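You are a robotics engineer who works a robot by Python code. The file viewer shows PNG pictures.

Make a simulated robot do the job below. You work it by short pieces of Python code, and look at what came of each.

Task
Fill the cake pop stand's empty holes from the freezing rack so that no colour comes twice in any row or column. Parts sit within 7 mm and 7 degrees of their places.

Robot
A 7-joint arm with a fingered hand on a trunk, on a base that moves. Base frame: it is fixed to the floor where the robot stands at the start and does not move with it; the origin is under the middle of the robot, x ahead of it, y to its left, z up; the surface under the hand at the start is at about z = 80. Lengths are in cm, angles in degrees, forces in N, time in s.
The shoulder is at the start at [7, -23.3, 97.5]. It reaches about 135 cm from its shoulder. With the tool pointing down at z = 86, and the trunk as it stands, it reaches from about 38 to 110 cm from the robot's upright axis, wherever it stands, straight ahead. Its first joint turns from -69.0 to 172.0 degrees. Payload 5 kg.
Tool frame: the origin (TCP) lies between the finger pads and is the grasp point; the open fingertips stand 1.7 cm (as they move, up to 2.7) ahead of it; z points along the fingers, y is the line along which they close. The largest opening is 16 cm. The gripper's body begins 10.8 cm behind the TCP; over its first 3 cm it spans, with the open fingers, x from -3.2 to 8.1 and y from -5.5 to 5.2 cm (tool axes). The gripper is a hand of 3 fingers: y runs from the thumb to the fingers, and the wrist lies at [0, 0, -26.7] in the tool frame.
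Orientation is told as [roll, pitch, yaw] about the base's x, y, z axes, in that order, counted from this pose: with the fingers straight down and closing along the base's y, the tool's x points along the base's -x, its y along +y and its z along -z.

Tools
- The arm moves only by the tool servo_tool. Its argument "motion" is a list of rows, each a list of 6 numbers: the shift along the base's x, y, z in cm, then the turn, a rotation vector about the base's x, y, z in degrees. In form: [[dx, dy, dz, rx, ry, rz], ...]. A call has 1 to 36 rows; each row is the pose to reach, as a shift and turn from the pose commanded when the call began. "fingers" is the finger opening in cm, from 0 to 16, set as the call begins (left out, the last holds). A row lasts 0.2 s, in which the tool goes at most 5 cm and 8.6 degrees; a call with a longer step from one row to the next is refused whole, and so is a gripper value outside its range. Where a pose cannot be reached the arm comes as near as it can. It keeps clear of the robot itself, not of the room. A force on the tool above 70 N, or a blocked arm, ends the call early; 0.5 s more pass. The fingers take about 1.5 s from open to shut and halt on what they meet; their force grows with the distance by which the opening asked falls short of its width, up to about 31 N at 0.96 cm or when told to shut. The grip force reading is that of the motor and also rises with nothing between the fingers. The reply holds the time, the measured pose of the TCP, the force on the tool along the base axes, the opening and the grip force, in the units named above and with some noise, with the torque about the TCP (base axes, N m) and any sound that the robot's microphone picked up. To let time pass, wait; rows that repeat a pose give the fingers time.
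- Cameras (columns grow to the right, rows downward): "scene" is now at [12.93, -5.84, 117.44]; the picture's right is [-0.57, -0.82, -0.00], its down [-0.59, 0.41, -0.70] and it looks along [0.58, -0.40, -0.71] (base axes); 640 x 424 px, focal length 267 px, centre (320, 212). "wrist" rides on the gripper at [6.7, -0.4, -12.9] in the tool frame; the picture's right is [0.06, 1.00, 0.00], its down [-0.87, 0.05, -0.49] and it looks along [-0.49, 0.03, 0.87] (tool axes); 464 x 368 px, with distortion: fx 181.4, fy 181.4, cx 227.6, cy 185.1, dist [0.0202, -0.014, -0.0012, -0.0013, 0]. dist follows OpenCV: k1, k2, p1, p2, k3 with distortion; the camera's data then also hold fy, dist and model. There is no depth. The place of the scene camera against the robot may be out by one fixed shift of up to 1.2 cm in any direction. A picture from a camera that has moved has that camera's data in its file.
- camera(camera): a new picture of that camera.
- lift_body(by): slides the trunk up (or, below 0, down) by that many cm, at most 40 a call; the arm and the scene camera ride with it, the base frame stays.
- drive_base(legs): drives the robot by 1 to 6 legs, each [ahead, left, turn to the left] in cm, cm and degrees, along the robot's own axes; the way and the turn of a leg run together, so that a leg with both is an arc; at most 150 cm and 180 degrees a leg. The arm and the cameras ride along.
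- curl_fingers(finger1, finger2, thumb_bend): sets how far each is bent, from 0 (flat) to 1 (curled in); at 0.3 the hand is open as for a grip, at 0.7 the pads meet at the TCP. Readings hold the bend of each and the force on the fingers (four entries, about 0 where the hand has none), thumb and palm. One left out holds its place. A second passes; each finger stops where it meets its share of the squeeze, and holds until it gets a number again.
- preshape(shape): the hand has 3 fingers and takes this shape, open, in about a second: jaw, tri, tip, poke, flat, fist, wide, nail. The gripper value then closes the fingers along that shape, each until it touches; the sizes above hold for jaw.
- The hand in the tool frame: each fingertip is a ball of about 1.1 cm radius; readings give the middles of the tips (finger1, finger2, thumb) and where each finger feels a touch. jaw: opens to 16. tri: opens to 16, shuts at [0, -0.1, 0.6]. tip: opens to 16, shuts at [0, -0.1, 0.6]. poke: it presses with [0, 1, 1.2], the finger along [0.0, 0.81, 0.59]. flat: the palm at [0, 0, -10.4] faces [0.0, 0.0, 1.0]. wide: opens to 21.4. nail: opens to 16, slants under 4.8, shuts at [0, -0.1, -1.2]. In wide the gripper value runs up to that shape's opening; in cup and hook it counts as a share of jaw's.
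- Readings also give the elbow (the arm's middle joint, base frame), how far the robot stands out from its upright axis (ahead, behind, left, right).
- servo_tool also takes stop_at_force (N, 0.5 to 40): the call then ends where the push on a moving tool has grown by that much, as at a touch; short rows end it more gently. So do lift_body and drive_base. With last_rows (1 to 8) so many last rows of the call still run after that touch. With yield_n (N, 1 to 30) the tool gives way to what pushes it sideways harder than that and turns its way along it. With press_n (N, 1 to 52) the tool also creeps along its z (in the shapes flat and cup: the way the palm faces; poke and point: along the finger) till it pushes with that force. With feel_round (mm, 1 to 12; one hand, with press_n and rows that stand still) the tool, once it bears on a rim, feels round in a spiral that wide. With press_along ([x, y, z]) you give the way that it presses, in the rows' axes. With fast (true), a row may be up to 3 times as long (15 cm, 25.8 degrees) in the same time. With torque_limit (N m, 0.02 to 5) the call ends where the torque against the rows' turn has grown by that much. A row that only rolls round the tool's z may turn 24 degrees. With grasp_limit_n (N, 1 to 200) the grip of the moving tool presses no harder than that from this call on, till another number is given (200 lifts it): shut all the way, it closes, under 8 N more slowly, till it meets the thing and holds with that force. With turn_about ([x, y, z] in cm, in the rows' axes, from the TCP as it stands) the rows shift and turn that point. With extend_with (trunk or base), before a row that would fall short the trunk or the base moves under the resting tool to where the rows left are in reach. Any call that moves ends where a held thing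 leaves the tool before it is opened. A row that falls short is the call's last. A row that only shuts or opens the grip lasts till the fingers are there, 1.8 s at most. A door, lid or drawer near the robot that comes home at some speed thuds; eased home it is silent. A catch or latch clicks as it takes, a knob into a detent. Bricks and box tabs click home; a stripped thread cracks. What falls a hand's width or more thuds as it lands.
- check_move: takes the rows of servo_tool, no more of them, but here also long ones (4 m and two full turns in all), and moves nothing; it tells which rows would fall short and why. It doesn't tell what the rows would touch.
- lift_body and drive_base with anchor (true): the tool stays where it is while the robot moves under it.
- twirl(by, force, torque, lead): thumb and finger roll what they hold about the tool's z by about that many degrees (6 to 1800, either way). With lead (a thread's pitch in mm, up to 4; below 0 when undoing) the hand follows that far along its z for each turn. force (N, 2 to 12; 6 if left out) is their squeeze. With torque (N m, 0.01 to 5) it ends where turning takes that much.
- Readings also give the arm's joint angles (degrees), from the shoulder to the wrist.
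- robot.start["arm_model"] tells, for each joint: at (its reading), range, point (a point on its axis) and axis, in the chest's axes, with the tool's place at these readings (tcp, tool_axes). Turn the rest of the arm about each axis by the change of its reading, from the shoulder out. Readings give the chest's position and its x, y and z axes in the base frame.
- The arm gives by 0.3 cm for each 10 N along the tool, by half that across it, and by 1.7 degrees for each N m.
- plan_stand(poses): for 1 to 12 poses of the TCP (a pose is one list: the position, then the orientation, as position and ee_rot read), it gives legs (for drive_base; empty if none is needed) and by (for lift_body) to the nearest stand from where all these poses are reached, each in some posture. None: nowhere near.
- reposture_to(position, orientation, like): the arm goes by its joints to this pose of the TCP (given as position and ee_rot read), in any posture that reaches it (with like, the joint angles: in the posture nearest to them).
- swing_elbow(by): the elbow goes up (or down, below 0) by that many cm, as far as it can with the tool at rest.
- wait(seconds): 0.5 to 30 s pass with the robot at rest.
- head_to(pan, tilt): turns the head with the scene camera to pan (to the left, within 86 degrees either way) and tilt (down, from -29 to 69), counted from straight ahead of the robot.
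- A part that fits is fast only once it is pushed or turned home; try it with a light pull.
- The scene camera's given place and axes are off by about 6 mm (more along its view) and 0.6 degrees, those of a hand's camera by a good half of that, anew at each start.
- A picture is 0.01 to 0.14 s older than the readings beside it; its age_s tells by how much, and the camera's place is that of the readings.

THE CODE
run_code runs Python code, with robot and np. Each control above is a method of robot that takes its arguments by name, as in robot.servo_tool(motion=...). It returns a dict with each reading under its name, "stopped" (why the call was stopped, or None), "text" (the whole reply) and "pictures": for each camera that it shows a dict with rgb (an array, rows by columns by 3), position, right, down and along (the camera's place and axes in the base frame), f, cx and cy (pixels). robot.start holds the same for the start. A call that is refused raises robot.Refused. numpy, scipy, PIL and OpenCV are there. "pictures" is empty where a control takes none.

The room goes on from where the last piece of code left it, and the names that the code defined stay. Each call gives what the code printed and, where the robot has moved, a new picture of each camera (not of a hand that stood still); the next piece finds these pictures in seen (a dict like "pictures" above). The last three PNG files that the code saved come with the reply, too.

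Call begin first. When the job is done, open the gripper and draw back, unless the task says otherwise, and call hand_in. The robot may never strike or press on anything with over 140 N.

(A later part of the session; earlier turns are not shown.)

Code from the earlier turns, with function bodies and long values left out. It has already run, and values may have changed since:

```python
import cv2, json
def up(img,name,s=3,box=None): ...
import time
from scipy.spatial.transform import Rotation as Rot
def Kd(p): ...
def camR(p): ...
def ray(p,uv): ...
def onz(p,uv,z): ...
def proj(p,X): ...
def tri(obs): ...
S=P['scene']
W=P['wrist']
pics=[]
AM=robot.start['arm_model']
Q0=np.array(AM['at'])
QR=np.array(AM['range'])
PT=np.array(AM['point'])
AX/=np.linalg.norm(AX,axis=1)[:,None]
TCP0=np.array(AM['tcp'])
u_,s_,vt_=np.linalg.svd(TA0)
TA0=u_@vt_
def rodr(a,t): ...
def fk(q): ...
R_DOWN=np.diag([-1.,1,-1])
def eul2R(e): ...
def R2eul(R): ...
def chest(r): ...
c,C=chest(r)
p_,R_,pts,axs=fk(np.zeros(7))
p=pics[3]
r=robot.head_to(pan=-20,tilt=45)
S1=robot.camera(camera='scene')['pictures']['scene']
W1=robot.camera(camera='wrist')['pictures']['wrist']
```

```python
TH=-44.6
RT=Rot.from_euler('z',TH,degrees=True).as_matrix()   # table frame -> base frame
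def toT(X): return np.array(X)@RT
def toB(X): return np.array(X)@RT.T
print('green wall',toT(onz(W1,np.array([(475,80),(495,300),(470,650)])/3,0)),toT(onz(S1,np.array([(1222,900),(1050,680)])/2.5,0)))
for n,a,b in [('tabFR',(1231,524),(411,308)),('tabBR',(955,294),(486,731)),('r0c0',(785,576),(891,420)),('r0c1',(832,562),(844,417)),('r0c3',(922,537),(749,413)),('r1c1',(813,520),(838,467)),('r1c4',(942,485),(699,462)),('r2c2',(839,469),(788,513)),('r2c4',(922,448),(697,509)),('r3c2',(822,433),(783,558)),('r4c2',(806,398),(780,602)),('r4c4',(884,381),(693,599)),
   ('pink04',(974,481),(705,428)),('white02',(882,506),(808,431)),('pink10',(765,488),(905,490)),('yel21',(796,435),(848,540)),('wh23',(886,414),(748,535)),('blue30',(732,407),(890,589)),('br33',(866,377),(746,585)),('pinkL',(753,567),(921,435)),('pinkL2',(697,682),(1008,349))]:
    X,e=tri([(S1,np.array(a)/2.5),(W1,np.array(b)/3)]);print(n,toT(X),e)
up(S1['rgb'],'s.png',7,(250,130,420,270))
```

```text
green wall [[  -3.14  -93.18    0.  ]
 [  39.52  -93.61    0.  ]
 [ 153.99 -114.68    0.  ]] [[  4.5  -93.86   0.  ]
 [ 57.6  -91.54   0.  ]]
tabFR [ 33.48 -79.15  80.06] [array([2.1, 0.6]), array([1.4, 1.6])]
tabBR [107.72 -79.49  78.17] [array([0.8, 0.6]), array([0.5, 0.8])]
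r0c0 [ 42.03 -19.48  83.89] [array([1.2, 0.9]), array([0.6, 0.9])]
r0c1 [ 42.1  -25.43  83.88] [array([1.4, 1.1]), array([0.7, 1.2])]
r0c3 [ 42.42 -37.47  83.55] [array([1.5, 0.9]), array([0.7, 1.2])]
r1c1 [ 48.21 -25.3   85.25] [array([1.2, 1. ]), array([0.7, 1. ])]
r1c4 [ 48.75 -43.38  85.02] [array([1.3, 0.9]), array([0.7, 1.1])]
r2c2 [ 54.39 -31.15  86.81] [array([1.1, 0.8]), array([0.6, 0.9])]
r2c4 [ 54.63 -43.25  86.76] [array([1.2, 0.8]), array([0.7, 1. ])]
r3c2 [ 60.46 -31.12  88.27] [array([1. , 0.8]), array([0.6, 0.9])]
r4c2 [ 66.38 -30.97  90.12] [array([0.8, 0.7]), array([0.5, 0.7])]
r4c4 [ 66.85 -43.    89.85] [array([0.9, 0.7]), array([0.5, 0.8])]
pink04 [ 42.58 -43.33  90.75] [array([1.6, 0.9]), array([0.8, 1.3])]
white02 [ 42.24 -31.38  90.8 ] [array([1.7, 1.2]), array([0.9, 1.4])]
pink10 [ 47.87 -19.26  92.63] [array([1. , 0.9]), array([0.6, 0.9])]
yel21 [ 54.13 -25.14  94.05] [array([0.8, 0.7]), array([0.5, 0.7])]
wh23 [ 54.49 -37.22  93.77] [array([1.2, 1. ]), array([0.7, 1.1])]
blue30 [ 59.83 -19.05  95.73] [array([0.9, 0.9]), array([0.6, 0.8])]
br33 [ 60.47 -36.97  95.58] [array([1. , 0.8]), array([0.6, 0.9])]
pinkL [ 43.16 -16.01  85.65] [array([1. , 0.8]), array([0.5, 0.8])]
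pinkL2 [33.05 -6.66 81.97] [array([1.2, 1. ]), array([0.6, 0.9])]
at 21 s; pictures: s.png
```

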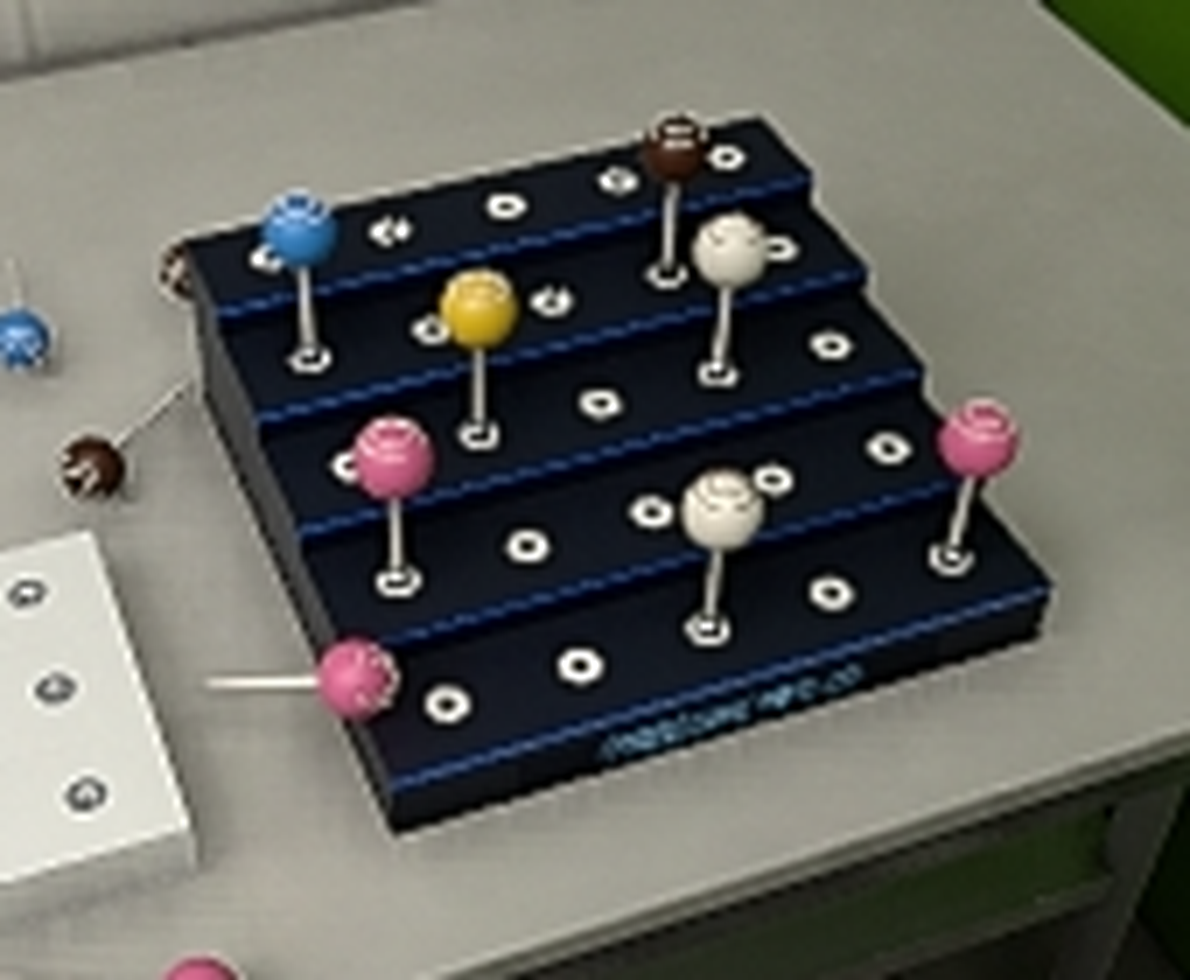

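```python
raw={'B1':((650,267),(584,302)),'N1':((697,302),(745,350)),'W1':((487,327),(580,324)),'Y1':((645,353),(721,392)),'W2':((787,367),(835,431)),
'Y2':((850,349),(825,319)),'Y3':((853,398),(905,441)),'B2':((928,380),(831,392)),'B3':((1018,360),(1022,327)),'N3':((1043,429),(1105,407)),
'W3':((538,414),(559,371)),'Y4':((353,449),(472,426)),'P1':((259,511),(215,620)),'N4':((426,556),(290,601)),'B4':((557,634),(426,635)),'P3':((1046,748),(906,669))}
pops={}
for k,(a,b) in raw.items():
    pops[k]=dict(ball=toT(onz(S,np.array(a)/2.5,82.1)),tip=toT(onz(S,np.array(b)/2.5,80.6)))
pops['N2']=dict(ball=toT(onz(W,np.array((414,207))/3,81.9)),tip=toT(onz(W,np.array((287,128))/3,80.4)))
pops['P2']=dict(ball=np.array([43.16,-16.01,85.65]),tip=toT(onz(S,np.array((1081,564))/2.5,80.6)))
for k,v in pops.items():
    d=v['tip']-v['ball'];print(k,v['ball'],v['tip'],'len %.1f az %.0f'%(np.linalg.norm(d),np.degrees(np.arctan2(d[1],d[0]))))
given={(0,2):'W',(0,4):'P',(1,0):'P',(2,1):'Y',(2,3):'W',(3,0):'B',(3,3):'N'}
sols=[]
def solve(g):
    for i in range(5):
        for j in range(5):
            if (i,j) not in g:
                for c in 'BNWYP':
                    if all(g.get((i,k))!=c and g.get((k,j))!=c for k in range(5)):
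                        g[(i,j)]=c;solve(g);del g[(i,j)]
                return
    sols.append(dict(g))
solve(dict(given));print(len(sols))
for s in sols:
    for i in range(4,-1,-1): print(' '.join(s[(i,j)].lower() if (i,j) in given else s[(i,j)] for j in range(5)))
    print()
def ik(p,R,q0,iters=60,center=0.3):
    q=np.array(q0,float);mid=QR.mean(1);half=(QR[:,1]-QR[:,0])/2
    for it in range(iters):
        pp,RR,pts,axs=fk(q)
        e=np.r_[p-pp,30*Rot.from_matrix(R@RR.T).as_rotvec()]
        J=np.r_[np.cross(axs,pp-pts).T,30*axs.T]
        Jp=J.T@np.linalg.inv(J@J.T+4*np.eye(6))
        dq=Jp@e
        if it<iters-12 and center:
            x=(q-mid)/half
            g=-center*np.sign(x)*np.abs(x)**5*(100/half)
            dq+=(np.eye(7)-np.linalg.pinv(J)@J)@g
        elif np.linalg.norm(e)<0.01: break
        m=np.abs(dq).max()
        if m>0.35: dq*=0.35/m
        q=np.clip(q+np.degrees(dq),QR[:,0],QR[:,1])
    pp,RR,pts,axs=fk(q)
    return q,np.linalg.norm(np.r_[p-pp,30*Rot.from_matrix(R@RR.T).as_rotvec()])
def margin(q): return np.minimum(q-QR[:,0],QR[:,1]-q).min()
def Rz(a): return rodr((0,0,1),np.radians(a))
def Ry(a): return rodr((0,1,0),np.radians(a))
def Rx(a): return rodr((1,0,0),np.radians(a))
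def R_pick(az,beta,gam=0):  # fingers lean toward az, camera on stick side
    return Rz(az+180)@Ry(beta)@R_DOWN@Rx(gam)
def R_ins(az,alpha):  # fingers lean toward az, camera beneath
    return Rz(az)@Ry(-alpha)@R_DOWN
print(R_pick(0,30),R_ins(0,50))
```

```text
B1 [88.09 36.61 82.1 ] [81.09 42.48 80.6 ] len 9.3 az 140
N1 [80.45 28.52 82.1 ] [73.91 21.58 80.6 ] len 9.7 az -133
W1 [71.33 48.87 82.1 ] [76.15 40.88 80.6 ] len 9.5 az -59
Y1 [69.19 30.64 82.1 ] [65.97 22.09 80.6 ] len 9.3 az -111
W2 [69.06 16.14 82.1 ] [61.72 10.35 80.6 ] len 9.5 az -142
Y2 [73.42 10.51 82.1 ] [81.86 14.28 80.6 ] len 9.4 az 24
Y3 [64.95  9.19 82.1 ] [61.33  4.03 80.6 ] len 6.5 az -125
B2 [69.1   2.53 82.1 ] [67.78 11.59 80.6 ] len 9.3 az 98
B3 [74.17 -6.05 82.1 ] [83.75 -7.29 80.6 ] len 9.8 az -7
N3 [63.1  -7.62 82.1 ] [ 69.7  -14.15  80.6 ] len 9.4 az -45
W3 [57.69 36.64 82.1 ] [66.8  39.15 80.6 ] len 9.6 az 15
Y4 [50.36 49.82 82.1 ] [56.81 43.11 80.6 ] len 9.4 az -46
P1 [42.32 52.12 82.1 ] [33.5  49.22 80.6 ] len 9.4 az -162
N4 [40.26 36.92 82.1 ] [35.86 45.31 80.6 ] len 9.6 az 118
B4 [35.49 24.81 82.1 ] [34.85 34.28 80.6 ] len 9.6 az 94
P3 [32.91 -5.53 82.1 ] [37.72  2.43 80.6 ] len 9.4 az 59
N2 [ 77.07 -16.89  81.9 ] [ 80.04 -25.77  80.4 ] len 9.5 az -71
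P2 [ 43.16 -16.01  85.65] [48.94 -9.65 80.6 ] len 10.0 az 48
1
W B N P Y
b P Y n W
N y P w B
p W B Y N
Y N w B p

[[ 0.87 -0.    0.5 ]
 [-0.   -1.   -0.  ]
 [ 0.5   0.   -0.87]] [[-0.64  0.    0.77]
 [ 0.    1.    0.  ]
 [-0.77  0.   -0.64]]
at 21 s; pictures: none, as the robot has not moved
```

```python
SOL=sols[0]
seeds=[np.array(s,float) for s in [(20,40,0,70,0,0,0),(20,70,0,90,-40,0,0),(40,30,0,60,0,-40,90),(40,30,0,60,0,-40,-90),(10,100,0,100,-70,20,0),(40,50,-40,60,0,-60,150),(40,50,-40,60,0,-60,-150)]]
def best_ik(p,R,base,cz,seeds=seeds,head=0):
    Rb=Rz(head)
    pc=(p-np.array([base[0],base[1],cz]))@Rb;Rc=Rb.T@R
    best=(None,-99)
    for s in seeds:
        q,e=ik(pc,Rc,s,40)
        m=margin(q) if e<0.2 else -e
        if m>best[1]: best=(q,m)
        if m>35: break
    return best
t0=time.time()
for base,cz in [((-5,15),135),((-5,15),150),((-5,30),145),((-15,15),140)]:
    out=[]
    for k,v in pops.items():
        d=v['tip']-v['ball'];az=np.degrees(np.arctan2(d[1],d[0]))
        q,m=best_ik(v['ball'],R_pick(az,32),base,cz);out.append('%s:%d'%(k,m))
    print(base,cz,' '.join(out))
    for az in (-45,0,45):
        for h in [(42,-19,92),(42,-43,92),(66,-19,98),(66,-43,98)]:
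            q,m=best_ik(np.array(h),R_ins(az,48),base,cz);print('   ',az,h,'%d'%m,np.round(q))
print(time.time()-t0)
```

```text
(-5, 15) 135 B1:3 N1:-5 W1:0 Y1:-4 W2:4 Y2:24 Y3:8 B2:24 B3:23 N3:9 W3:18 Y4:-7 P1:-4 N4:22 B4:5 P3:-1 N2:10 P2:5
    -45 (42, -19, 92) -4 [  17.   59.  -57.  144.   -4. -115.   20.]
    -45 (42, -43, 92) 1 [-58. 130.   2. 142. -64. -70. 133.]
    -45 (66, -19, 98) 1 [  24.   41.  -35.  129.   -1. -114.  -12.]
    -45 (66, -43, 98) 19 [  4.  42.  -5. 123.  28. -95. -57.]
    0 (42, -19, 92) -9 [-11. -16.  16. 144.  71. -97. 172.]
    0 (42, -43, 92) 8 [-41.  36.  49. 135. -60. -28. -16.]
    0 (66, -19, 98) 11 [ 42.  68. -50. 133. -58. -53.  36.]
    0 (66, -43, 98) 23 [-19.  73.  15. 120. -44. -30.   5.]
    45 (42, -19, 92) 4 [-39.  53.  30. 140. -56. -10. -29.]
    45 (42, -43, 92) 24 [ 33. 110. -81. 119.  -1.  22. -30.]
    45 (66, -19, 98) 23 [ 17.  70. -20. 120. -51.  -6. -17.]
    45 (66, -43, 98) 41 [ -3.  91. -14. 103. -31.  22. -25.]
(-5, 15) 150 B1:-4 N1:-1 W1:-3 Y1:-2 W2:3 Y2:28 Y3:8 B2:26 B3:35 N3:16 W3:33 Y4:2 P1:-9 N4:26 B4:25 P3:14 N2:13 P2:19
    -45 (42, -19, 92) 9 [ -23.  -11.  -10.  134.   71.  -41. -126.]
    -45 (42, -43, 92) 14 [ -2.  77. -61. 129.  58. -74. -22.]
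    -45 (66, -19, 98) 13 [  34.   50.  -68.  120.   19. -102.   -4.]
    -45 (66, -43, 98) 30 [  6.  54. -15. 113. -51. -79.  34.]
    0 (42, -19, 92) 7 [  3.  72. -73. 137.  49. -50. -47.]
    0 (42, -43, 92) 20 [-34.  21.  41. 123. -53. -30. -43.]
    0 (66, -19, 98) 20 [ -4.   7.  17. 123. -49. -66. -49.]
    0 (66, -43, 98) 32 [-10.  39.  20. 111. -51. -39. -28.]
    45 (42, -19, 92) 16 [-36.  44.  17. 127. -51. -13. -50.]
    45 (42, -43, 92) 34 [ 20.  97. -80. 109.   8.  20. -34.]
    45 (66, -19, 98) 32 [  5.  58. -14. 112. -49. -11. -35.]
    45 (66, -43, 98) 49 [  7.  78. -28.  94. -33.  18. -37.]
(-5, 30) 145 B1:10 N1:-3 W1:3 Y1:5 W2:7 Y2:16 Y3:8 B2:25 B3:28 N3:21 W3:29 Y4:-1 P1:11 N4:26 B4:16 P3:15 N2:15 P2:23
    -45 (42, -19, 92) 6 [ -18.   -5.    8.  138.   65.  -60. -127.]
    -45 (42, -43, 92) 19 [-10.   1.  54. 124. -33. -67. -58.]
    -45 (66, -19, 98) 22 [  5.  45. -17. 122.  -6. -93. -13.]
    -45 (66, -43, 98) 35 [ -4.  51.  10. 108. -46. -69.  12.]
    0 (42, -19, 92) 9 [-36.  21.  36. 135. -52. -38. -35.]
    0 (42, -43, 92) 29 [ 25. 104. -90. 114.  24.  -9.  -4.]
    0 (66, -19, 98) 23 [ -8.  47.  10. 120. -51. -45. -12.]
    0 (66, -43, 98) 42 [-24.  67.  18. 102. -37. -17. -15.]
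    45 (42, -19, 92) 24 [-42.  49.  34. 120. -58.   3. -50.]
    45 (42, -43, 92) 45 [ 26. 101. -83.  96.   6.  37. -31.]
    45 (66, -19, 98) 38 [  6.  78. -23. 106. -35.   9. -31.]
    45 (66, -43, 98) 44 [ 16.  82. -33.  79. -40.  33. -44.]
(-15, 15) 140 B1:-8 N1:-6 W1:-10 Y1:-2 W2:-7 Y2:18 Y3:2 B2:24 B3:30 N3:13 W3:25 Y4:0 P1:-13 N4:25 B4:19 P3:11 N2:10 P2:13
    -45 (42, -19, 92) 4 [  23.   56.  -60.  136.    1. -110.   14.]
    -45 (42, -43, 92) 13 [-18.  39.  15. 131. -45. -83.   9.]
    -45 (66, -19, 98) 10 [  32.   40.  -44.  114.    8. -105.  -15.]
    -45 (66, -43, 98) 26 [ 14.  35.   1. 109. -33. -88. -10.]
    0 (42, -19, 92) 4 [-20.  33.   9. 140. -47. -61. -19.]
    0 (42, -43, 92) 18 [-30.  40.  34. 125. -53. -33. -21.]
    0 (66, -19, 98) 25 [ 30.  56. -35. 119. -52. -54.  15.]
    0 (66, -43, 98) 36 [ 11.  70. -16. 107. -40. -30.  -1.]
    45 (42, -19, 92) 15 [-22.  61.   8. 128. -48. -11. -31.]
    45 (42, -43, 92) 33 [ 23.  99. -65. 110.  -6.  20. -28.]
    45 (66, -19, 98) 37 [ 35.  65. -40. 106. -47.  -5. -23.]
    45 (66, -43, 98) 37 [ 35.  75. -41.  88. -47.  18. -36.]
11.60339903831482
at 21 s; pictures: none, as the robot has not moved
```

```python
LAST=None
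def rd(r):
    global LAST;LAST=r;return r
def poseT(r=None):
    r=r or LAST
    return toT(r['position']),RT.T@eul2R(r['ee_rot'])
def baseT(r=None):
    r=r or LAST;b=r['robot x, y, heading']
    return toT([b[0],b[1],0])[:2],b[2]-TH,r['chest position'][2]
def chestT(r=None):
    r=r or LAST;c,C=chest(r);return toT(c),RT.T@C
def ikT(p,R,q0=None,r=None,**k):
    r=r or LAST;c,C=chestT(r)
    return ik(C.T@(np.array(p,float)-c),C.T@R,r['joint angles'] if q0 is None else q0,**k)
def st(r=None):
    r=r or LAST;p,R=poseT(r)
    print('t',r['t'],'p',p,'z',R[:,2],'x',R[:,0],'q',np.round(r['joint angles']),'F',toT(r['ft_force']),'op',r['opening'],r['finger_force'],'stop',r['stopped'])
def repost(p,R,like=None):
    k={} if like is None else dict(like=[float(x) for x in like])
    return rd(robot.reposture_to(position=[float(x) for x in toB(p)],orientation=[float(x) for x in R2eul(RT@R)],**k))
rd(robot.drive_base(legs=[[3,17,0]]));print(baseT())
rd(robot.lift_body(by=20));print(baseT())
q,e=ikT((42,-30,122),R_ins(0,30),q0=(0,50,0,110,-40,-40,0));print(q,e)
qa=np.array(LAST['joint angles']);c,C=chestT()
for s in np.linspace(0,1,6):
    pp,RR,pts,_=fk(qa+(q-qa)*s);print(c+C@pp,c+C@pts[3],c+C@pts[5])
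```

```text
(array([-16.79,  17.23]), 0.0, 122.23)
(array([-16.79,  17.2 ]), 0.0, 142.19)
[100.46  85.84 -81.78 138.   -83.45  -9.32  51.57] 0.0001480936550132089
[ 33.56 -29.54 159.51] [-10.49 -36.21 189.98] [ 33.47 -29.51 186.18]
[ 25.67 -44.98 152.1 ] [-22.57 -46.51 179.65] [ 22.04 -45.3  178.52]
[ 23.09 -50.75 139.23] [-27.19 -54.59 165.65] [ 17.38 -52.15 165.25]
[ 27.19 -47.86 127.62] [-23.72 -59.98 152.59] [ 19.79 -50.01 153.15]
[ 34.81 -39.6  121.7 ] [-14.14 -62.48 144.63] [ 25.12 -41.31 146.49]
[ 41.99 -30.   122.  ] [ -2.31 -62.14 144.17] [ 28.67 -30.   145.1 ]
at 26 s; pictures: scene, wrist
```

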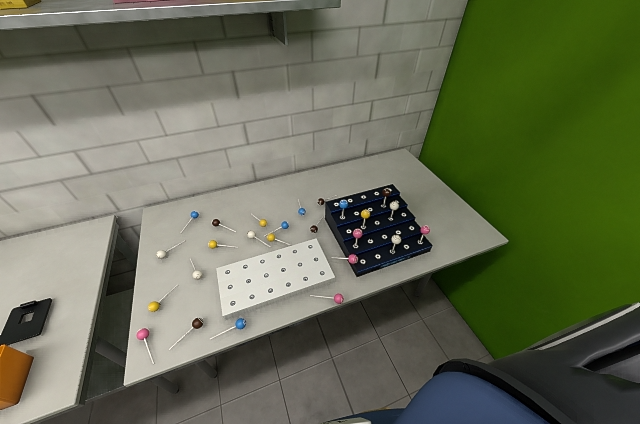

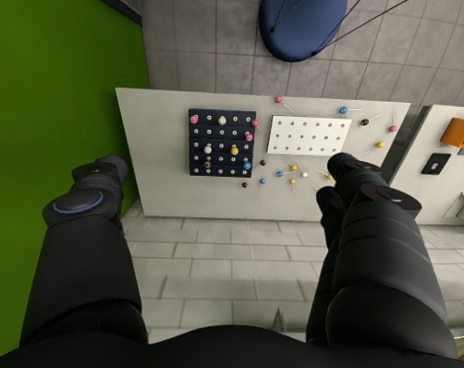

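```python
rng=np.random.default_rng(0)
def multi_ik(p,R,n=12,r=None,near=None):
    out=[]
    ss=list(seeds)+[rng.uniform(QR[:,0],QR[:,1])*0.7 for _ in range(n)]
    for s in ss:
        q,e=ikT(p,R,q0=s,r=r)
        if e<0.1 and not any(np.abs(q-o).max()<10 for o in out): out.append(q)
    return sorted(out,key=lambda q:-margin(q))
rd(robot.lift_body(by=8));print(baseT())
for p,R in [((50,-35,115),R_ins(20,35)),((50,-35,110),R_ins(0,20)),((54,-31,110),R_ins(0,0)),((54,-31,105),R_ins(20,45))]:
    print(p)
    for q in multi_ik(p,R)[:4]: print('  ',np.round(q),'%d'%margin(q))
```

```text
(array([-16.79,  17.2 ]), 0.0, 150.3)
(50, -35, 115)
   [-13.  87.   7. 122. -52. -11.   6.] 21
   [ 117.   90. -124.  122.  -49.  -10.    7.] 21
   [ 58.  90. -66. 122. -48. -10.   7.] 21
   [ 15.  91. -23. 122. -48. -10.   7.] 21
(50, -35, 110)
   [-39. 118.  13. 120. -40. -10.  43.] 24
   [116.  -6. 129. 119.  53. -12.  73.] 17
   [ 88.  79. -96. 118. -67. -16.  36.] 16
   [ 78.  79. -85. 118. -69. -17.  36.] 14
(54, -31, 110)
   [-52. 132.  24. 106. -50.  14.  49.] 13
   [115. -11. 131. 106.  50.  14.  89.] 11
   [ 109.   60. -123.  104.  -72.    5.   42.] 11
(54, -31, 105)
   [ -6.  70.  -3. 118. -42. -21. -11.] 26
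   [ -1.  78. -16. 118. -33. -19.  -8.] 25
   [  9.  82. -30. 119. -28. -18.  -6.] 25
   [ 41.  85. -66. 119. -23. -17.  -4.] 25
at 27 s; pictures: scene, wrist
```

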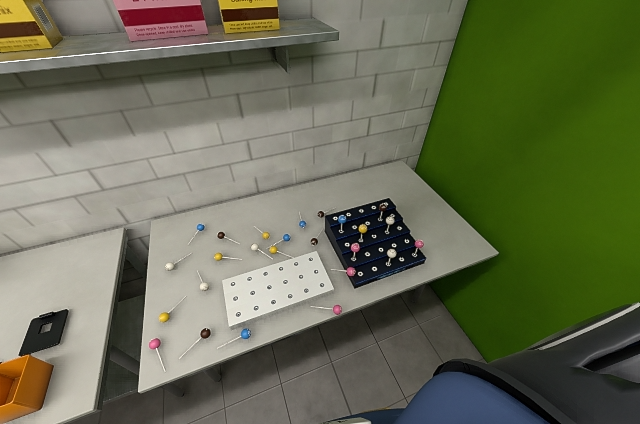

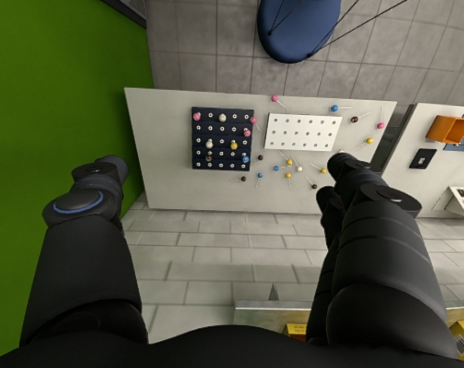

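```python
p,R=np.array((46,-35,118.)),R_ins(15,42)
q,e=ikT(p,R,q0=(-20,55,25,122,-55,-30,-20),center=0.05);print(q,e)
qa=np.array(LAST['joint angles']);c,C=chestT()
for s in np.linspace(0,1,6):
    pp,RR,pts,_=fk(qa+(q-qa)*s);print(c+C@pp,c+C@pts[3],c+C@pts[5])
repost(p,R,q);st();print(LAST['text'])
```

```text
[-27.06  71.73  33.4  129.31 -61.84 -17.76   5.84] 5.830046357341334e-05
[ 33.72 -29.65 167.77] [-10.35 -36.33 198.14] [ 33.6  -29.62 194.44]
[ 39.27 -33.66 155.43] [ -5.27 -47.54 188.72] [ 37.62 -34.63 182.04]
[ 43.65 -34.73 143.41] [ -2.66 -56.02 176.34] [ 38.93 -37.78 169.49]
[ 46.43 -34.17 132.96] [ -3.21 -61.22 162.27] [ 37.68 -39.45 157.59]
[ 47.37 -33.75 124.6 ] [ -7.11 -62.78 148.  ] [ 34.17 -39.97 146.92]
[ 45.99 -35.   118.  ] [-14.04 -60.58 134.99] [ 28.76 -39.61 137.83]
t 34.3 p [ 46.09 -35.   118.12] z [ 0.64  0.18 -0.74] x [-0.72 -0.19 -0.67] q [-26.  72.  33. 130. -62. -18.   6.] F [-1.2  0.5 -0.7] op 15.99 0.1 stop None
t: 34.3
position: [8.24, -57.28, 118.12]
ee_rot: [0.3, -41.9, -29.7]
ft_force: [-0.5, 1.2, -0.7]
wrist_torque: [0.01, 0.01, 0.03]
opening: 15.99
finger_force: 0.1
shape: jaw
bend: [0.3, 0.3, 0.3]
finger forces: [0.0, 0.0, 0.1, 0.0, 0.1, 0.0]
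fingertips: [[1.49, 8.98, 0.53], [-1.45, 8.98, 0.62], [0.02, -9.2, 0.53]]
joint angles: [-26.2, 72.0, 32.9, 129.7, -62.4, -17.9, 6.5]
elbow: [-52.11, -33.42, 135.14]
trunk travel left (down, up): [-89.3, 4.7]
robot x, y, heading: [0.12, 24.04, -44.6]
stands out: [67.5, 28.0, 28.0, 87.6]
chest position: [-0.58, 23.27, 150.41]
chest axes: [[0.7125, -0.7017, -0.0017], [0.7017, 0.7125, 0.0061], [-0.0031, -0.0055, 1.0]]
head pan, tilt: [-20.0, 44.9]
at 34 s; pictures: scene, wrist
```

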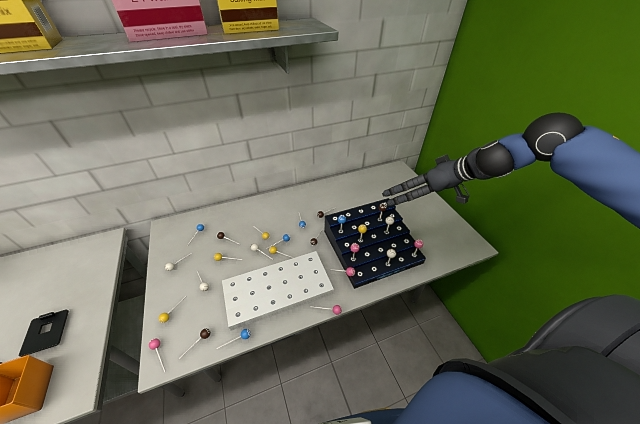

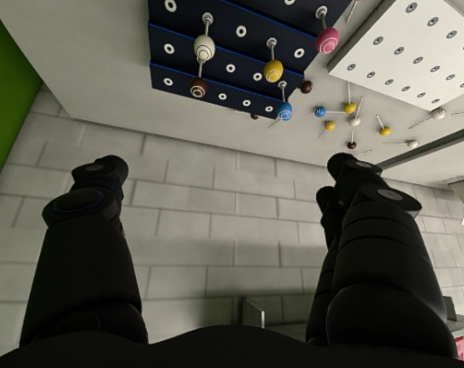

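```python
Z=[0,0,0,0,0,0]
ims=[]
for sh in ['tri','tip','nail','jaw']:
    rd(robot.preshape(shape=sh))
    for o in (5.0,3.4,2.5):
        r=rd(robot.servo_tool(motion=[Z],fingers=o));print(sh,o,r['opening'],r['finger_force'],r['fingertips'],r['bend'])
        if o==3.4: ims.append(r['pictures']['wrist']['rgb'])
im=np.vstack([np.hstack(ims[:2]),np.hstack(ims[2:])]);im=(255*(im/255.)**0.6).astype(np.uint8)
up(im,'w.png',1.6)
```

```text
tri 5.0 5.05 0.0 [[1.56, 3.55, 0.62], [-1.45, 3.4, 0.63], [-0.1, -3.78, 0.56]] [0.58, 0.58, 0.57]
tri 3.4 3.15 0.1 [[1.5, 2.52, 0.63], [-1.51, 2.61, 0.59], [0.01, -2.64, 0.52]] [0.62, 0.62, 0.62]
Traceback (most recent call last):
  File "code13", line 8, in <module>
    if o==3.4: ims.append(r['pictures']['wrist']['rgb'])
                          ~~~~~~~~~~~~~^^^^^^^^^
KeyError: 'wrist'
at 39 s; pictures: scene, wrist
```

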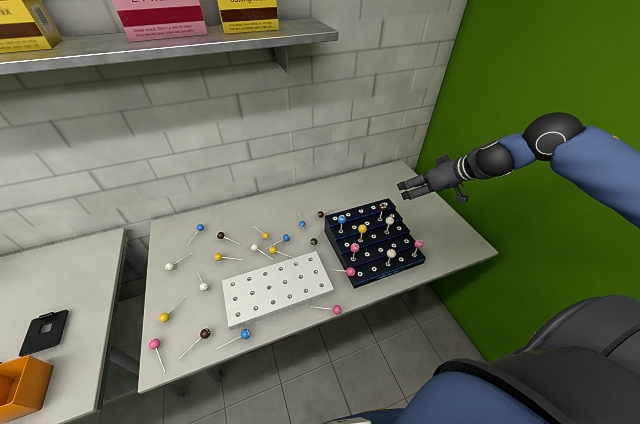

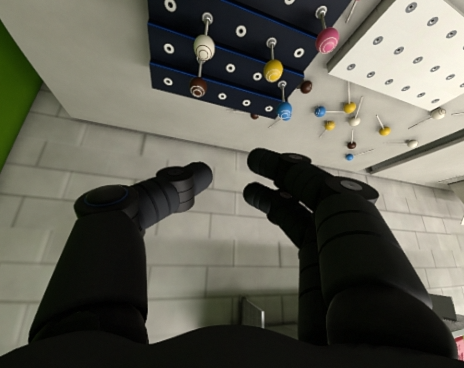

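```python
def cam(n='wrist'):
    r=robot.camera(camera=n);return r['pictures'][n]
print(robot.camera(camera='wrist').keys())
ims=[]
for sh in ['tri','tip','nail','jaw']:
    rd(robot.preshape(shape=sh))
    for o in (5.0,3.4):
        r=rd(robot.servo_tool(motion=[Z],fingers=o));r=rd(robot.wait(seconds=0.5));print(sh,o,r['opening'],r['finger_force'],r['fingertips'],r['bend'])
        if o==3.4: ims.append(cam()['rgb'])
im=np.vstack([np.hstack(ims[:2]),np.hstack(ims[2:])]);im=(255*(im/255.)**0.6).astype(np.uint8)
up(im,'w.png',1.6)
```

```text
dict_keys(['stopped', 'text', 'taken', 'pictures'])
tri 5.0 4.97 0.0 [[1.56, 3.49, 0.65], [-1.41, 3.5, 0.7], [0.0, -3.65, 0.42]] [0.58, 0.58, 0.57]
tri 3.4 3.27 0.2 [[1.56, 2.83, 0.7], [-1.52, 2.83, 0.72], [0.01, -2.93, 0.57]] [0.61, 0.61, 0.62]
tip 5.0 4.87 0.1 [[1.54, 3.47, 0.66], [-1.49, 3.53, 0.73], [0.02, -3.73, 0.47]] [0.58, 0.58, 0.58]
tip 3.4 3.36 0.0 [[1.55, 2.76, 0.57], [-1.46, 2.72, 0.58], [-0.04, -2.87, 0.46]] [0.61, 0.62, 0.62]
nail 5.0 4.95 0.2 [[1.48, 3.53, -0.97], [-1.49, 3.5, -0.99], [0.02, -3.71, -1.14]] [0.61, 0.61, 0.47]
nail 3.4 3.33 0.0 [[1.53, 2.72, -1.12], [-1.45, 2.8, -1.25], [0.06, -2.95, -1.27]] [0.67, 0.66, 0.52]
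jaw 5.0 4.98 0.0 [[1.52, 3.51, 0.56], [-1.51, 3.48, 0.6], [-0.05, -3.64, 0.47]] [0.58, 0.58, 0.57]
jaw 3.4 3.33 0.0 [[1.49, 2.69, 0.7], [-1.48, 2.67, 0.73], [-0.01, -2.93, 0.57]] [0.62, 0.62, 0.61]
at 62 s; pictures: scene, wrist, w.png
```

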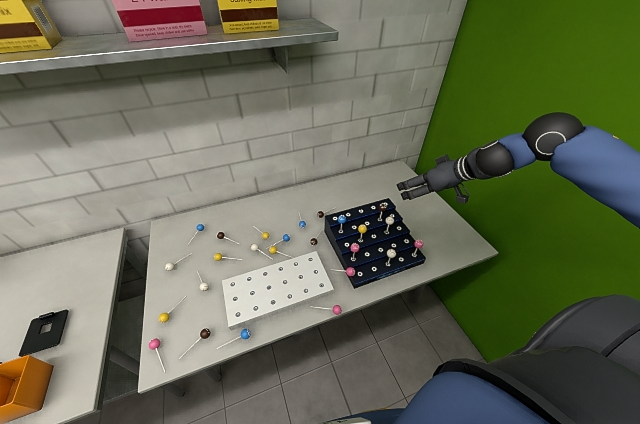

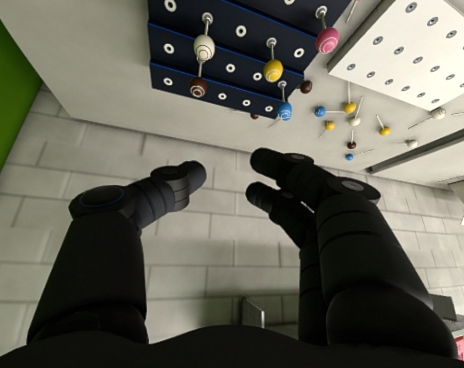

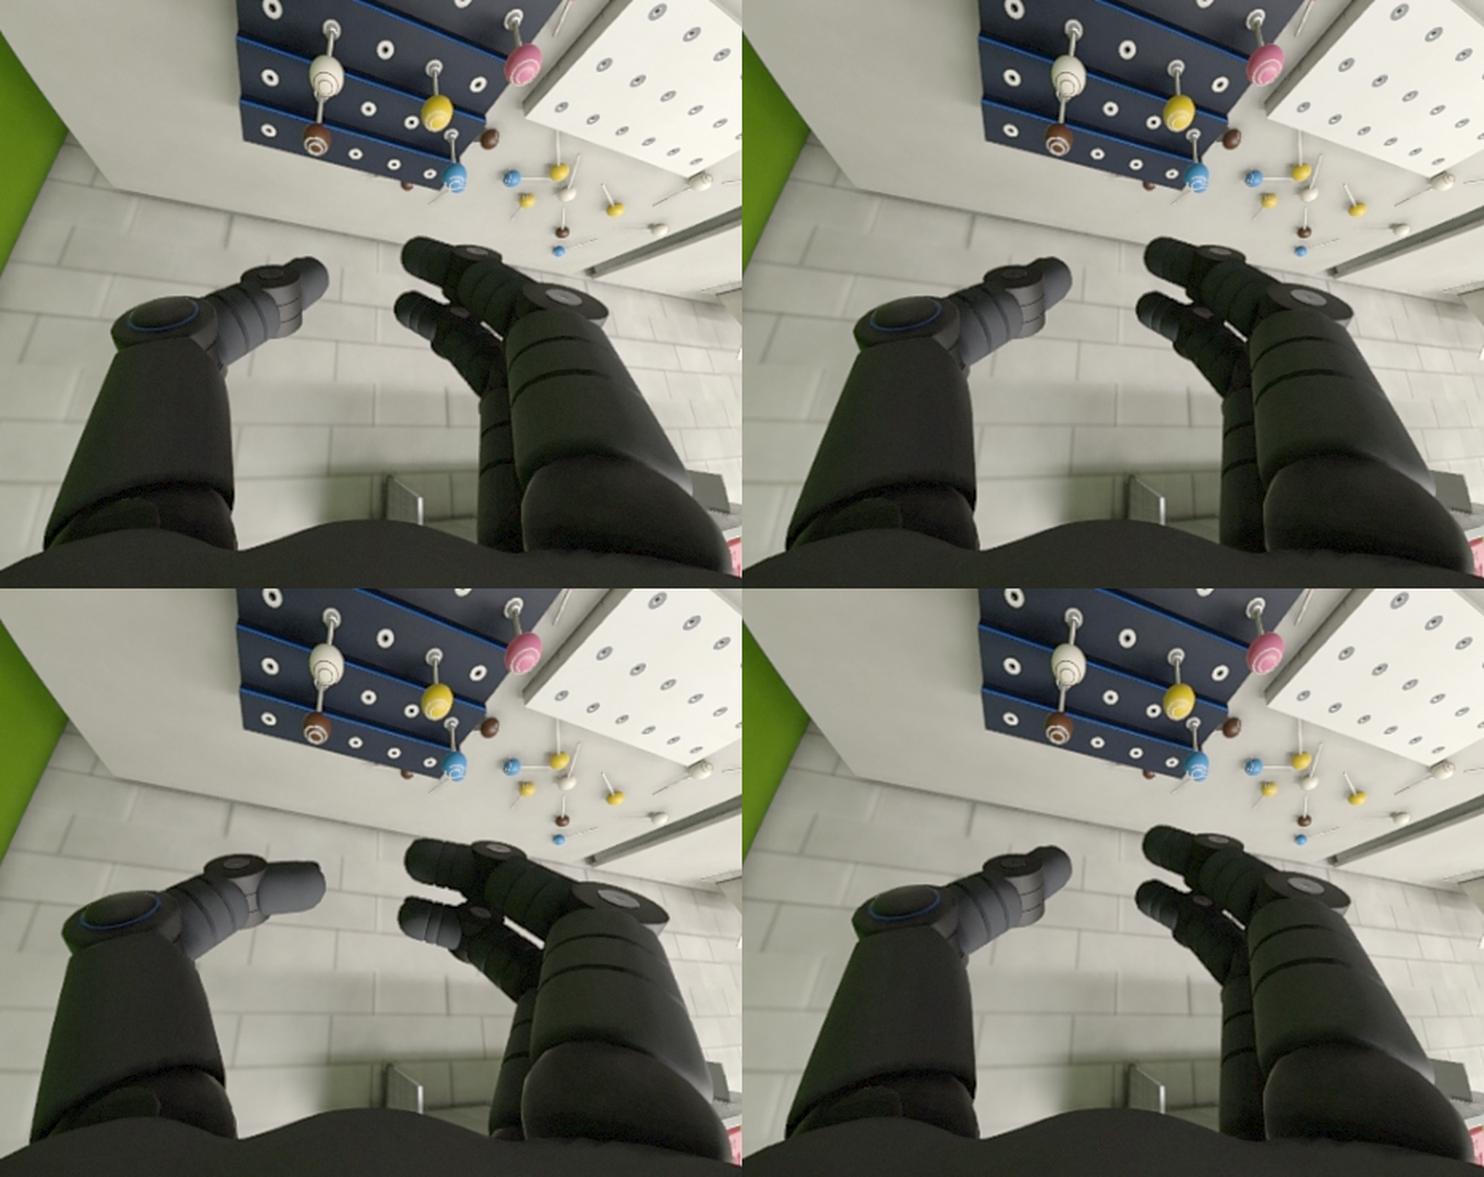

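```python
def rows_to(path,p0,R0):
    return [[float(x) for x in np.r_[toB(p-p0),toB(np.degrees(Rot.from_matrix(R@R0.T).as_rotvec()))]] for p,R in path]
def lin(p0,R0,p1,R1,v=3.0,w=6.0,ease=True):
    rv=Rot.from_matrix(R1@R0.T).as_rotvec();d=np.linalg.norm(p1-p0);a=np.degrees(np.linalg.norm(rv))
    k=1.35 if ease else 1
    n=max(1,int(np.ceil(max(d/v,a/w)*k)))
    s=np.arange(1,n+1)/n
    if ease: s=0.4*s+0.6*(0.5-0.5*np.cos(np.pi*s))
    return [(p0+(p1-p0)*x,Rot.from_rotvec(rv*x).as_matrix()@R0) for x in s]
def run_path(path,p0,R0,check=False,**k):
    i=0
    while i<len(path):
        seg=path[i:i+36]
        # keep turn per call under 150 deg
        for j,(p,R) in enumerate(seg):
            if Rot.from_matrix(R@R0.T).magnitude()>2.6: seg=seg[:j];break
        r=rd(robot.servo_tool(motion=rows_to(seg,p0,R0),**k))
        if r['stopped']: return r
        p0,R0=seg[-1];i+=len(seg)
    return r
def perr(p,R):
    p0,R0=poseT();return np.linalg.norm(p-p0),np.degrees(Rot.from_matrix(R@R0.T).magnitude())
def goto(p,R=None,v=3.0,w=6.0,strict=True,**k):
    p0,R0=poseT();p=np.array(p,float);R=R0 if R is None else R
    r=run_path(lin(p0,R0,p,R,v,w),p0,R0,**k)
    e=perr(p,R)
    if strict and (r['stopped'] or e[0]>0.6 or e[1]>2):
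        print(r['text']);raise RuntimeError('goto fell short %s %s'%(e,r['stopped']))
    return r
def snap(n='wrist',settle=0.5):
    if settle: rd(robot.wait(seconds=settle))
    p=dict(cam(n));p['tcp']=poseT();p['r']={k:v for k,v in LAST.items() if k!='pictures'}
    for k in ('position','right','down','along'): p[k]=toT(p[k])
    return p
CAL=[]
rd(robot.servo_tool(motion=[Z],fingers=9))
for p,az,al in [((42,-31,110),15,35),((48,-31,108),15,20),((54,-34,108),0,15),((50,-30,106),40,25),((56,-30,106),30,45),((62,-34,106),10,45),((56,-38,106),-15,35),((50,-36,108),-20,20)]:
    goto(p,R_ins(az,al));CAL.append(snap());st()
def mont(ims,name,cols=3,s=1.0,g=1):
    ims=list(ims)
    while len(ims)%cols: ims.append(ims[0]*0)
    im=np.vstack([np.hstack(ims[i:i+cols]) for i in range(0,len(ims),cols)])
    if g!=1: im=(255*(im/255.)**g).astype(np.uint8)
    up(im,name,s)
mont([c['rgb'] for c in CAL],'m.png',3,1.1)
```

```text
t 65.3 p [ 41.84 -31.03 109.92] z [ 0.56  0.14 -0.82] x [-0.79 -0.21 -0.58] q [-27.  75.  22. 133. -59. -25.  10.] F [-0.5  -0.49  0.1 ] op 8.96 0.0 stop None
t 67.5 p [ 48.21 -30.97 108.01] z [ 0.33  0.09 -0.94] x [-0.91 -0.24 -0.34] q [-43. 114.  16. 122. -39. -10.  28.] F [ 1.35  0.91 -0.1 ] op 8.96 0.1 stop None
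t 69.3 p [ 53.86 -34.03 108.11] z [ 0.26 -0.   -0.97] x [-0.97  0.   -0.26] q [-49. 123.  21. 114. -42.  -4.  46.] F [ 0.28 -0.   -0.1 ] op 8.96 0.0 stop None
t 72.1 p [ 50.02 -29.9  105.88] z [ 0.32  0.28 -0.9 ] x [-0.69 -0.58 -0.43] q [-45. 113.  14. 117. -28.   0.  -1.] F [0.07 0.49 0.4 ] op 8.96 0.1 stop None
t 74.2 p [ 55.99 -30.1  105.94] z [ 0.61  0.35 -0.71] x [-0.61 -0.35 -0.71] q [-53. 105.  18. 115.  -8.  -6.  -3.] F [ 0.36  0.78 -0.3 ] op 8.96 0.0 stop None
t 76.2 p [ 61.9  -33.97 105.91] z [ 0.69  0.12 -0.71] x [-0.7  -0.12 -0.71] q [-57. 112.  20. 113.  -7. -21.  17.] F [ 0.85  0.14 -0.1 ] op 8.97 0.0 stop None
t 78.4 p [ 56.06 -38.08 106.16] z [ 0.56 -0.15 -0.82] x [-0.79  0.21 -0.58] q [-52. 115.  20. 118. -32. -31.  52.] F [ 0.35 -0.21 -0.6 ] op 8.97 0.0 stop None
t 80.3 p [ 49.97 -35.97 107.99] z [ 0.32 -0.12 -0.94] x [-0.88  0.32 -0.34] q [-47. 118.  20. 120. -47. -16.  66.] F [-0.28  0.14 -0.3 ] op 8.97 0.0 stop None
at 80 s; pictures: scene, wrist, m.png
```

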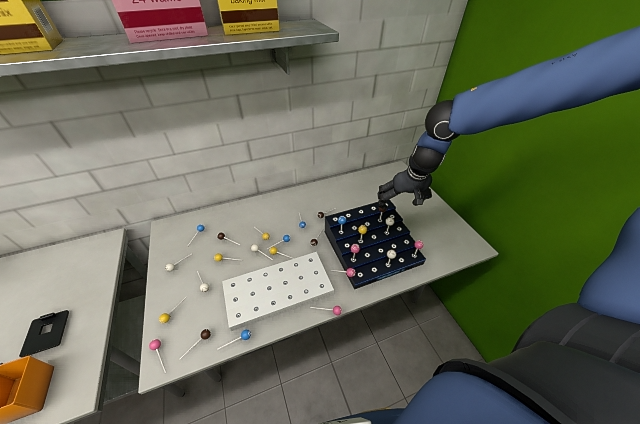

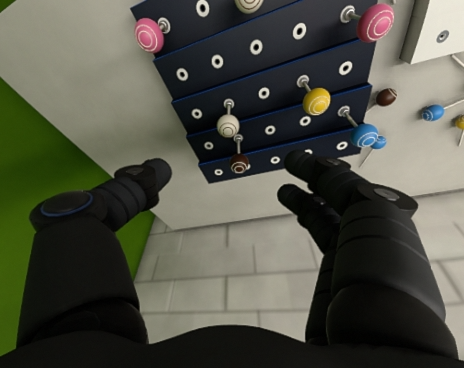

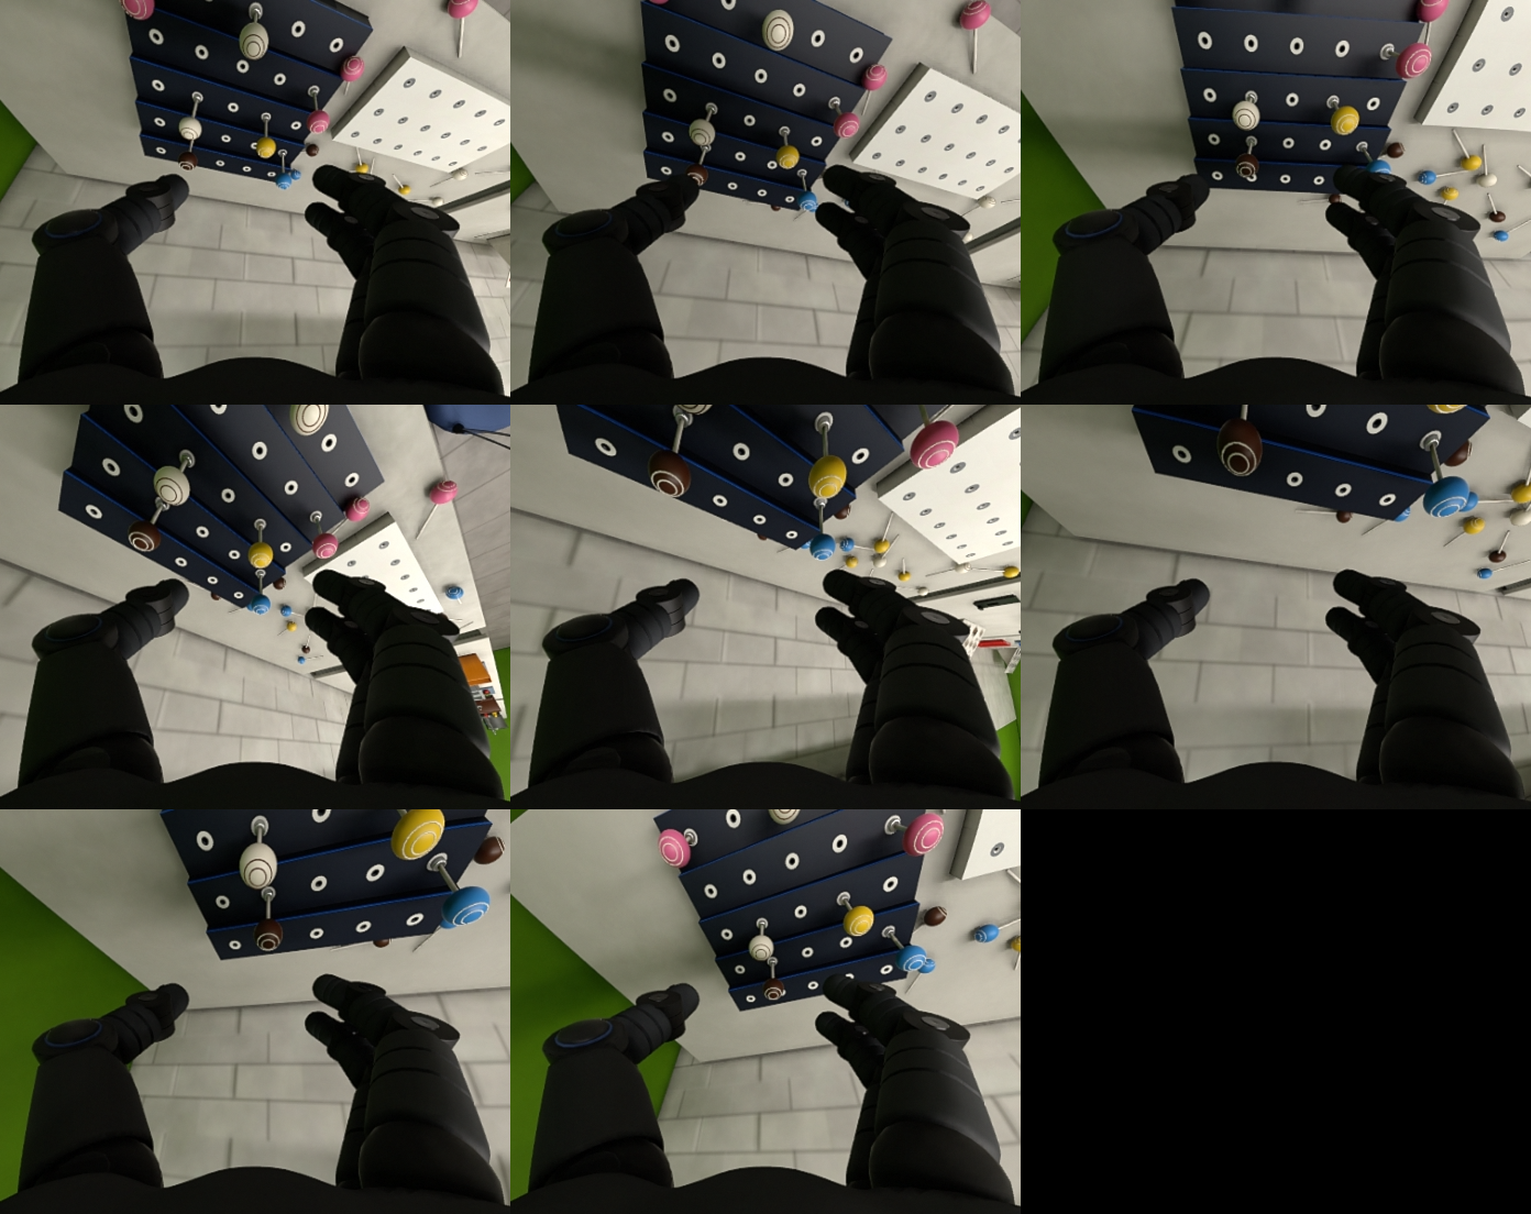

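```python
from scipy.optimize import least_squares
from scipy.ndimage import map_coordinates, gaussian_filter
from scipy.special import erf
GP=np.array([42.0,-19.4,83.8,1.0,6.0,6.0,1.55])  # x,y,z,yaw,pitch row,pitch col,step
def hole(i,j,g=None):
    g=GP if g is None else g
    return np.array(g[:3])+Rz(g[3])@np.array([i*g[4],-j*g[5],i*g[6]])
CC=np.zeros(6)
def fix(p,cc=None):
    cc=CC if cc is None else cc
    R=camR(p);u,s,vt=np.linalg.svd(R);R=u@vt
    R2=R@Rot.from_rotvec(np.radians(cc[3:6])).as_matrix()
    q=dict(p);q['position']=p['position']+R@cc[:3];q['right'],q['down'],q['along']=R2.T
    return q
def rect(p,c,half=1.6,res=0.05,gray=True):
    a=np.arange(-half,half+1e-9,res);gx,gy=np.meshgrid(a,a,indexing='ij')
    X=np.c_[gx.ravel()+c[0],gy.ravel()+c[1],np.full(gx.size,c[2])]
    uv=proj(p,X)
    img=p['rgb'].astype(float)
    if gray: out=map_coordinates(img.min(2),[uv[:,1],uv[:,0]],order=1,cval=np.nan).reshape(gx.shape)
    else: out=np.stack([map_coordinates(img[...,k],[uv[:,1],uv[:,0]],order=3,cval=0).reshape(gx.shape) for k in range(3)],-1).clip(0,255)
    return gx,gy,out
def ringfit(p,c,search=1.0):
    if (c-p['position'])@p['along']<3: return None
    uv=proj(p,c)
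    if not(8<uv[0]<456 and 8<uv[1]<360): return None
    gx,gy,im=rect(p,c,1.3+search,0.1)
    a=np.arange(-1.3,1.301,0.1);rr=np.hypot(*np.meshgrid(a,a))
    T=gaussian_filter(((rr<0.85)&(rr>0.35)).astype(np.float32),1)
    m=cv2.matchTemplate(np.nan_to_num(im,nan=30).astype(np.float32),T,cv2.TM_CCOEFF_NORMED)
    i,j=np.unravel_index(m.argmax(),m.shape)
    if m.max()<0.75: return None
    c2=c+np.array([i*0.1-search,j*0.1-search,0])
    gx,gy,im=rect(p,c2,1.25,0.05)
    ok=np.hypot(gx,gy)<1.25
    if np.isnan(im[ok]).any(): return None
    def f(x):
        r=np.hypot(gx[ok]-x[0],gy[ok]-x[1])
        return x[4]+x[5]*0.5*(erf((x[2]-r)/x[6])-erf((x[3]-r)/x[6]))-im[ok]
    s=least_squares(f,[0,0,0.85,0.35,30,170,0.12])
    rms=np.sqrt(np.mean(s.fun**2))
    X=c2+np.array([s.x[0],s.x[1],0])
    return dict(X=X,uv=proj(p,X),ro=s.x[2],ri=s.x[3],q=rms/abs(s.x[5]),m=m.max())
def collect(views,skip,search=1.0,qmax=0.09):
    obs=[]
    for k,p in enumerate(views):
        pf=fix(p)
        for i in range(5):
            for j in range(5):
                if (i,j) in skip: continue
                f=ringfit(pf,hole(i,j),search)
                if f and f['q']<qmax: obs.append((k,i,j,f))
    return obs
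obs=collect(CAL,given);print(len(obs),np.median([o[3]['ro'] for o in obs]),np.median([o[3]['ri'] for o in obs]),np.median([o[3]['q'] for o in obs]))
def BA(views,obs,x0):
    def f(x):
        ps=[fix(p,x[:6]) for p in views]
        return np.concatenate([proj(ps[k],hole(i,j,x[6:]))-o['uv'] for k,i,j,o in obs]+[x[:3]/0.4*0.3,x[3:6]/0.4*0.3])
    s=least_squares(f,x0,loss='soft_l1',f_scale=0.5)
    return s
s=BA(CAL,obs,np.r_[CC,GP]);print(s.x,np.sqrt(np.mean(s.fun**2)),np.sqrt(np.diag(np.linalg.inv(s.jac.T@s.jac)))*0.3)
res=s.fun[:-6].reshape(-1,2)
for k in range(len(CAL)):
    m=[n for n,o in enumerate(obs) if o[0]==k];print(k,len(m),res[m].mean(0),res[m].std(0))
CC=s.x[:6].copy();GP=s.x[6:].copy()
up(CAL[6]['rgb'],'w.png',6,(150,0,400,150))
```

```text
89 0.8746417506866552 0.3677137274771225 0.043248495706380646
[ -0.04   0.41   0.1    0.48   0.02   0.09  41.48 -19.54  84.05   0.84   5.97   5.97   1.59] 0.3459614234233457 [0.06 0.07 0.03 0.09 0.08 0.08 0.03 0.04 0.06 0.07 0.01 0.01 0.01]
0 15 [-0.16 -0.08] [0.21 0.13]
1 16 [ 0.01 -0.23] [0.05 0.12]
2 14 [-0.09  0.09] [0.05 0.08]
3 11 [0.24 0.26] [0.1  0.08]
4 7 [0.05 0.1 ] [0.12 0.16]
5 5 [-1.28 -0.8 ] [0.19 0.12]
6 8 [0.59 0.49] [0.09 0.2 ]
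7 13 [-0.   -0.06] [0.04 0.08]
at 80 s; pictures: w.png
```

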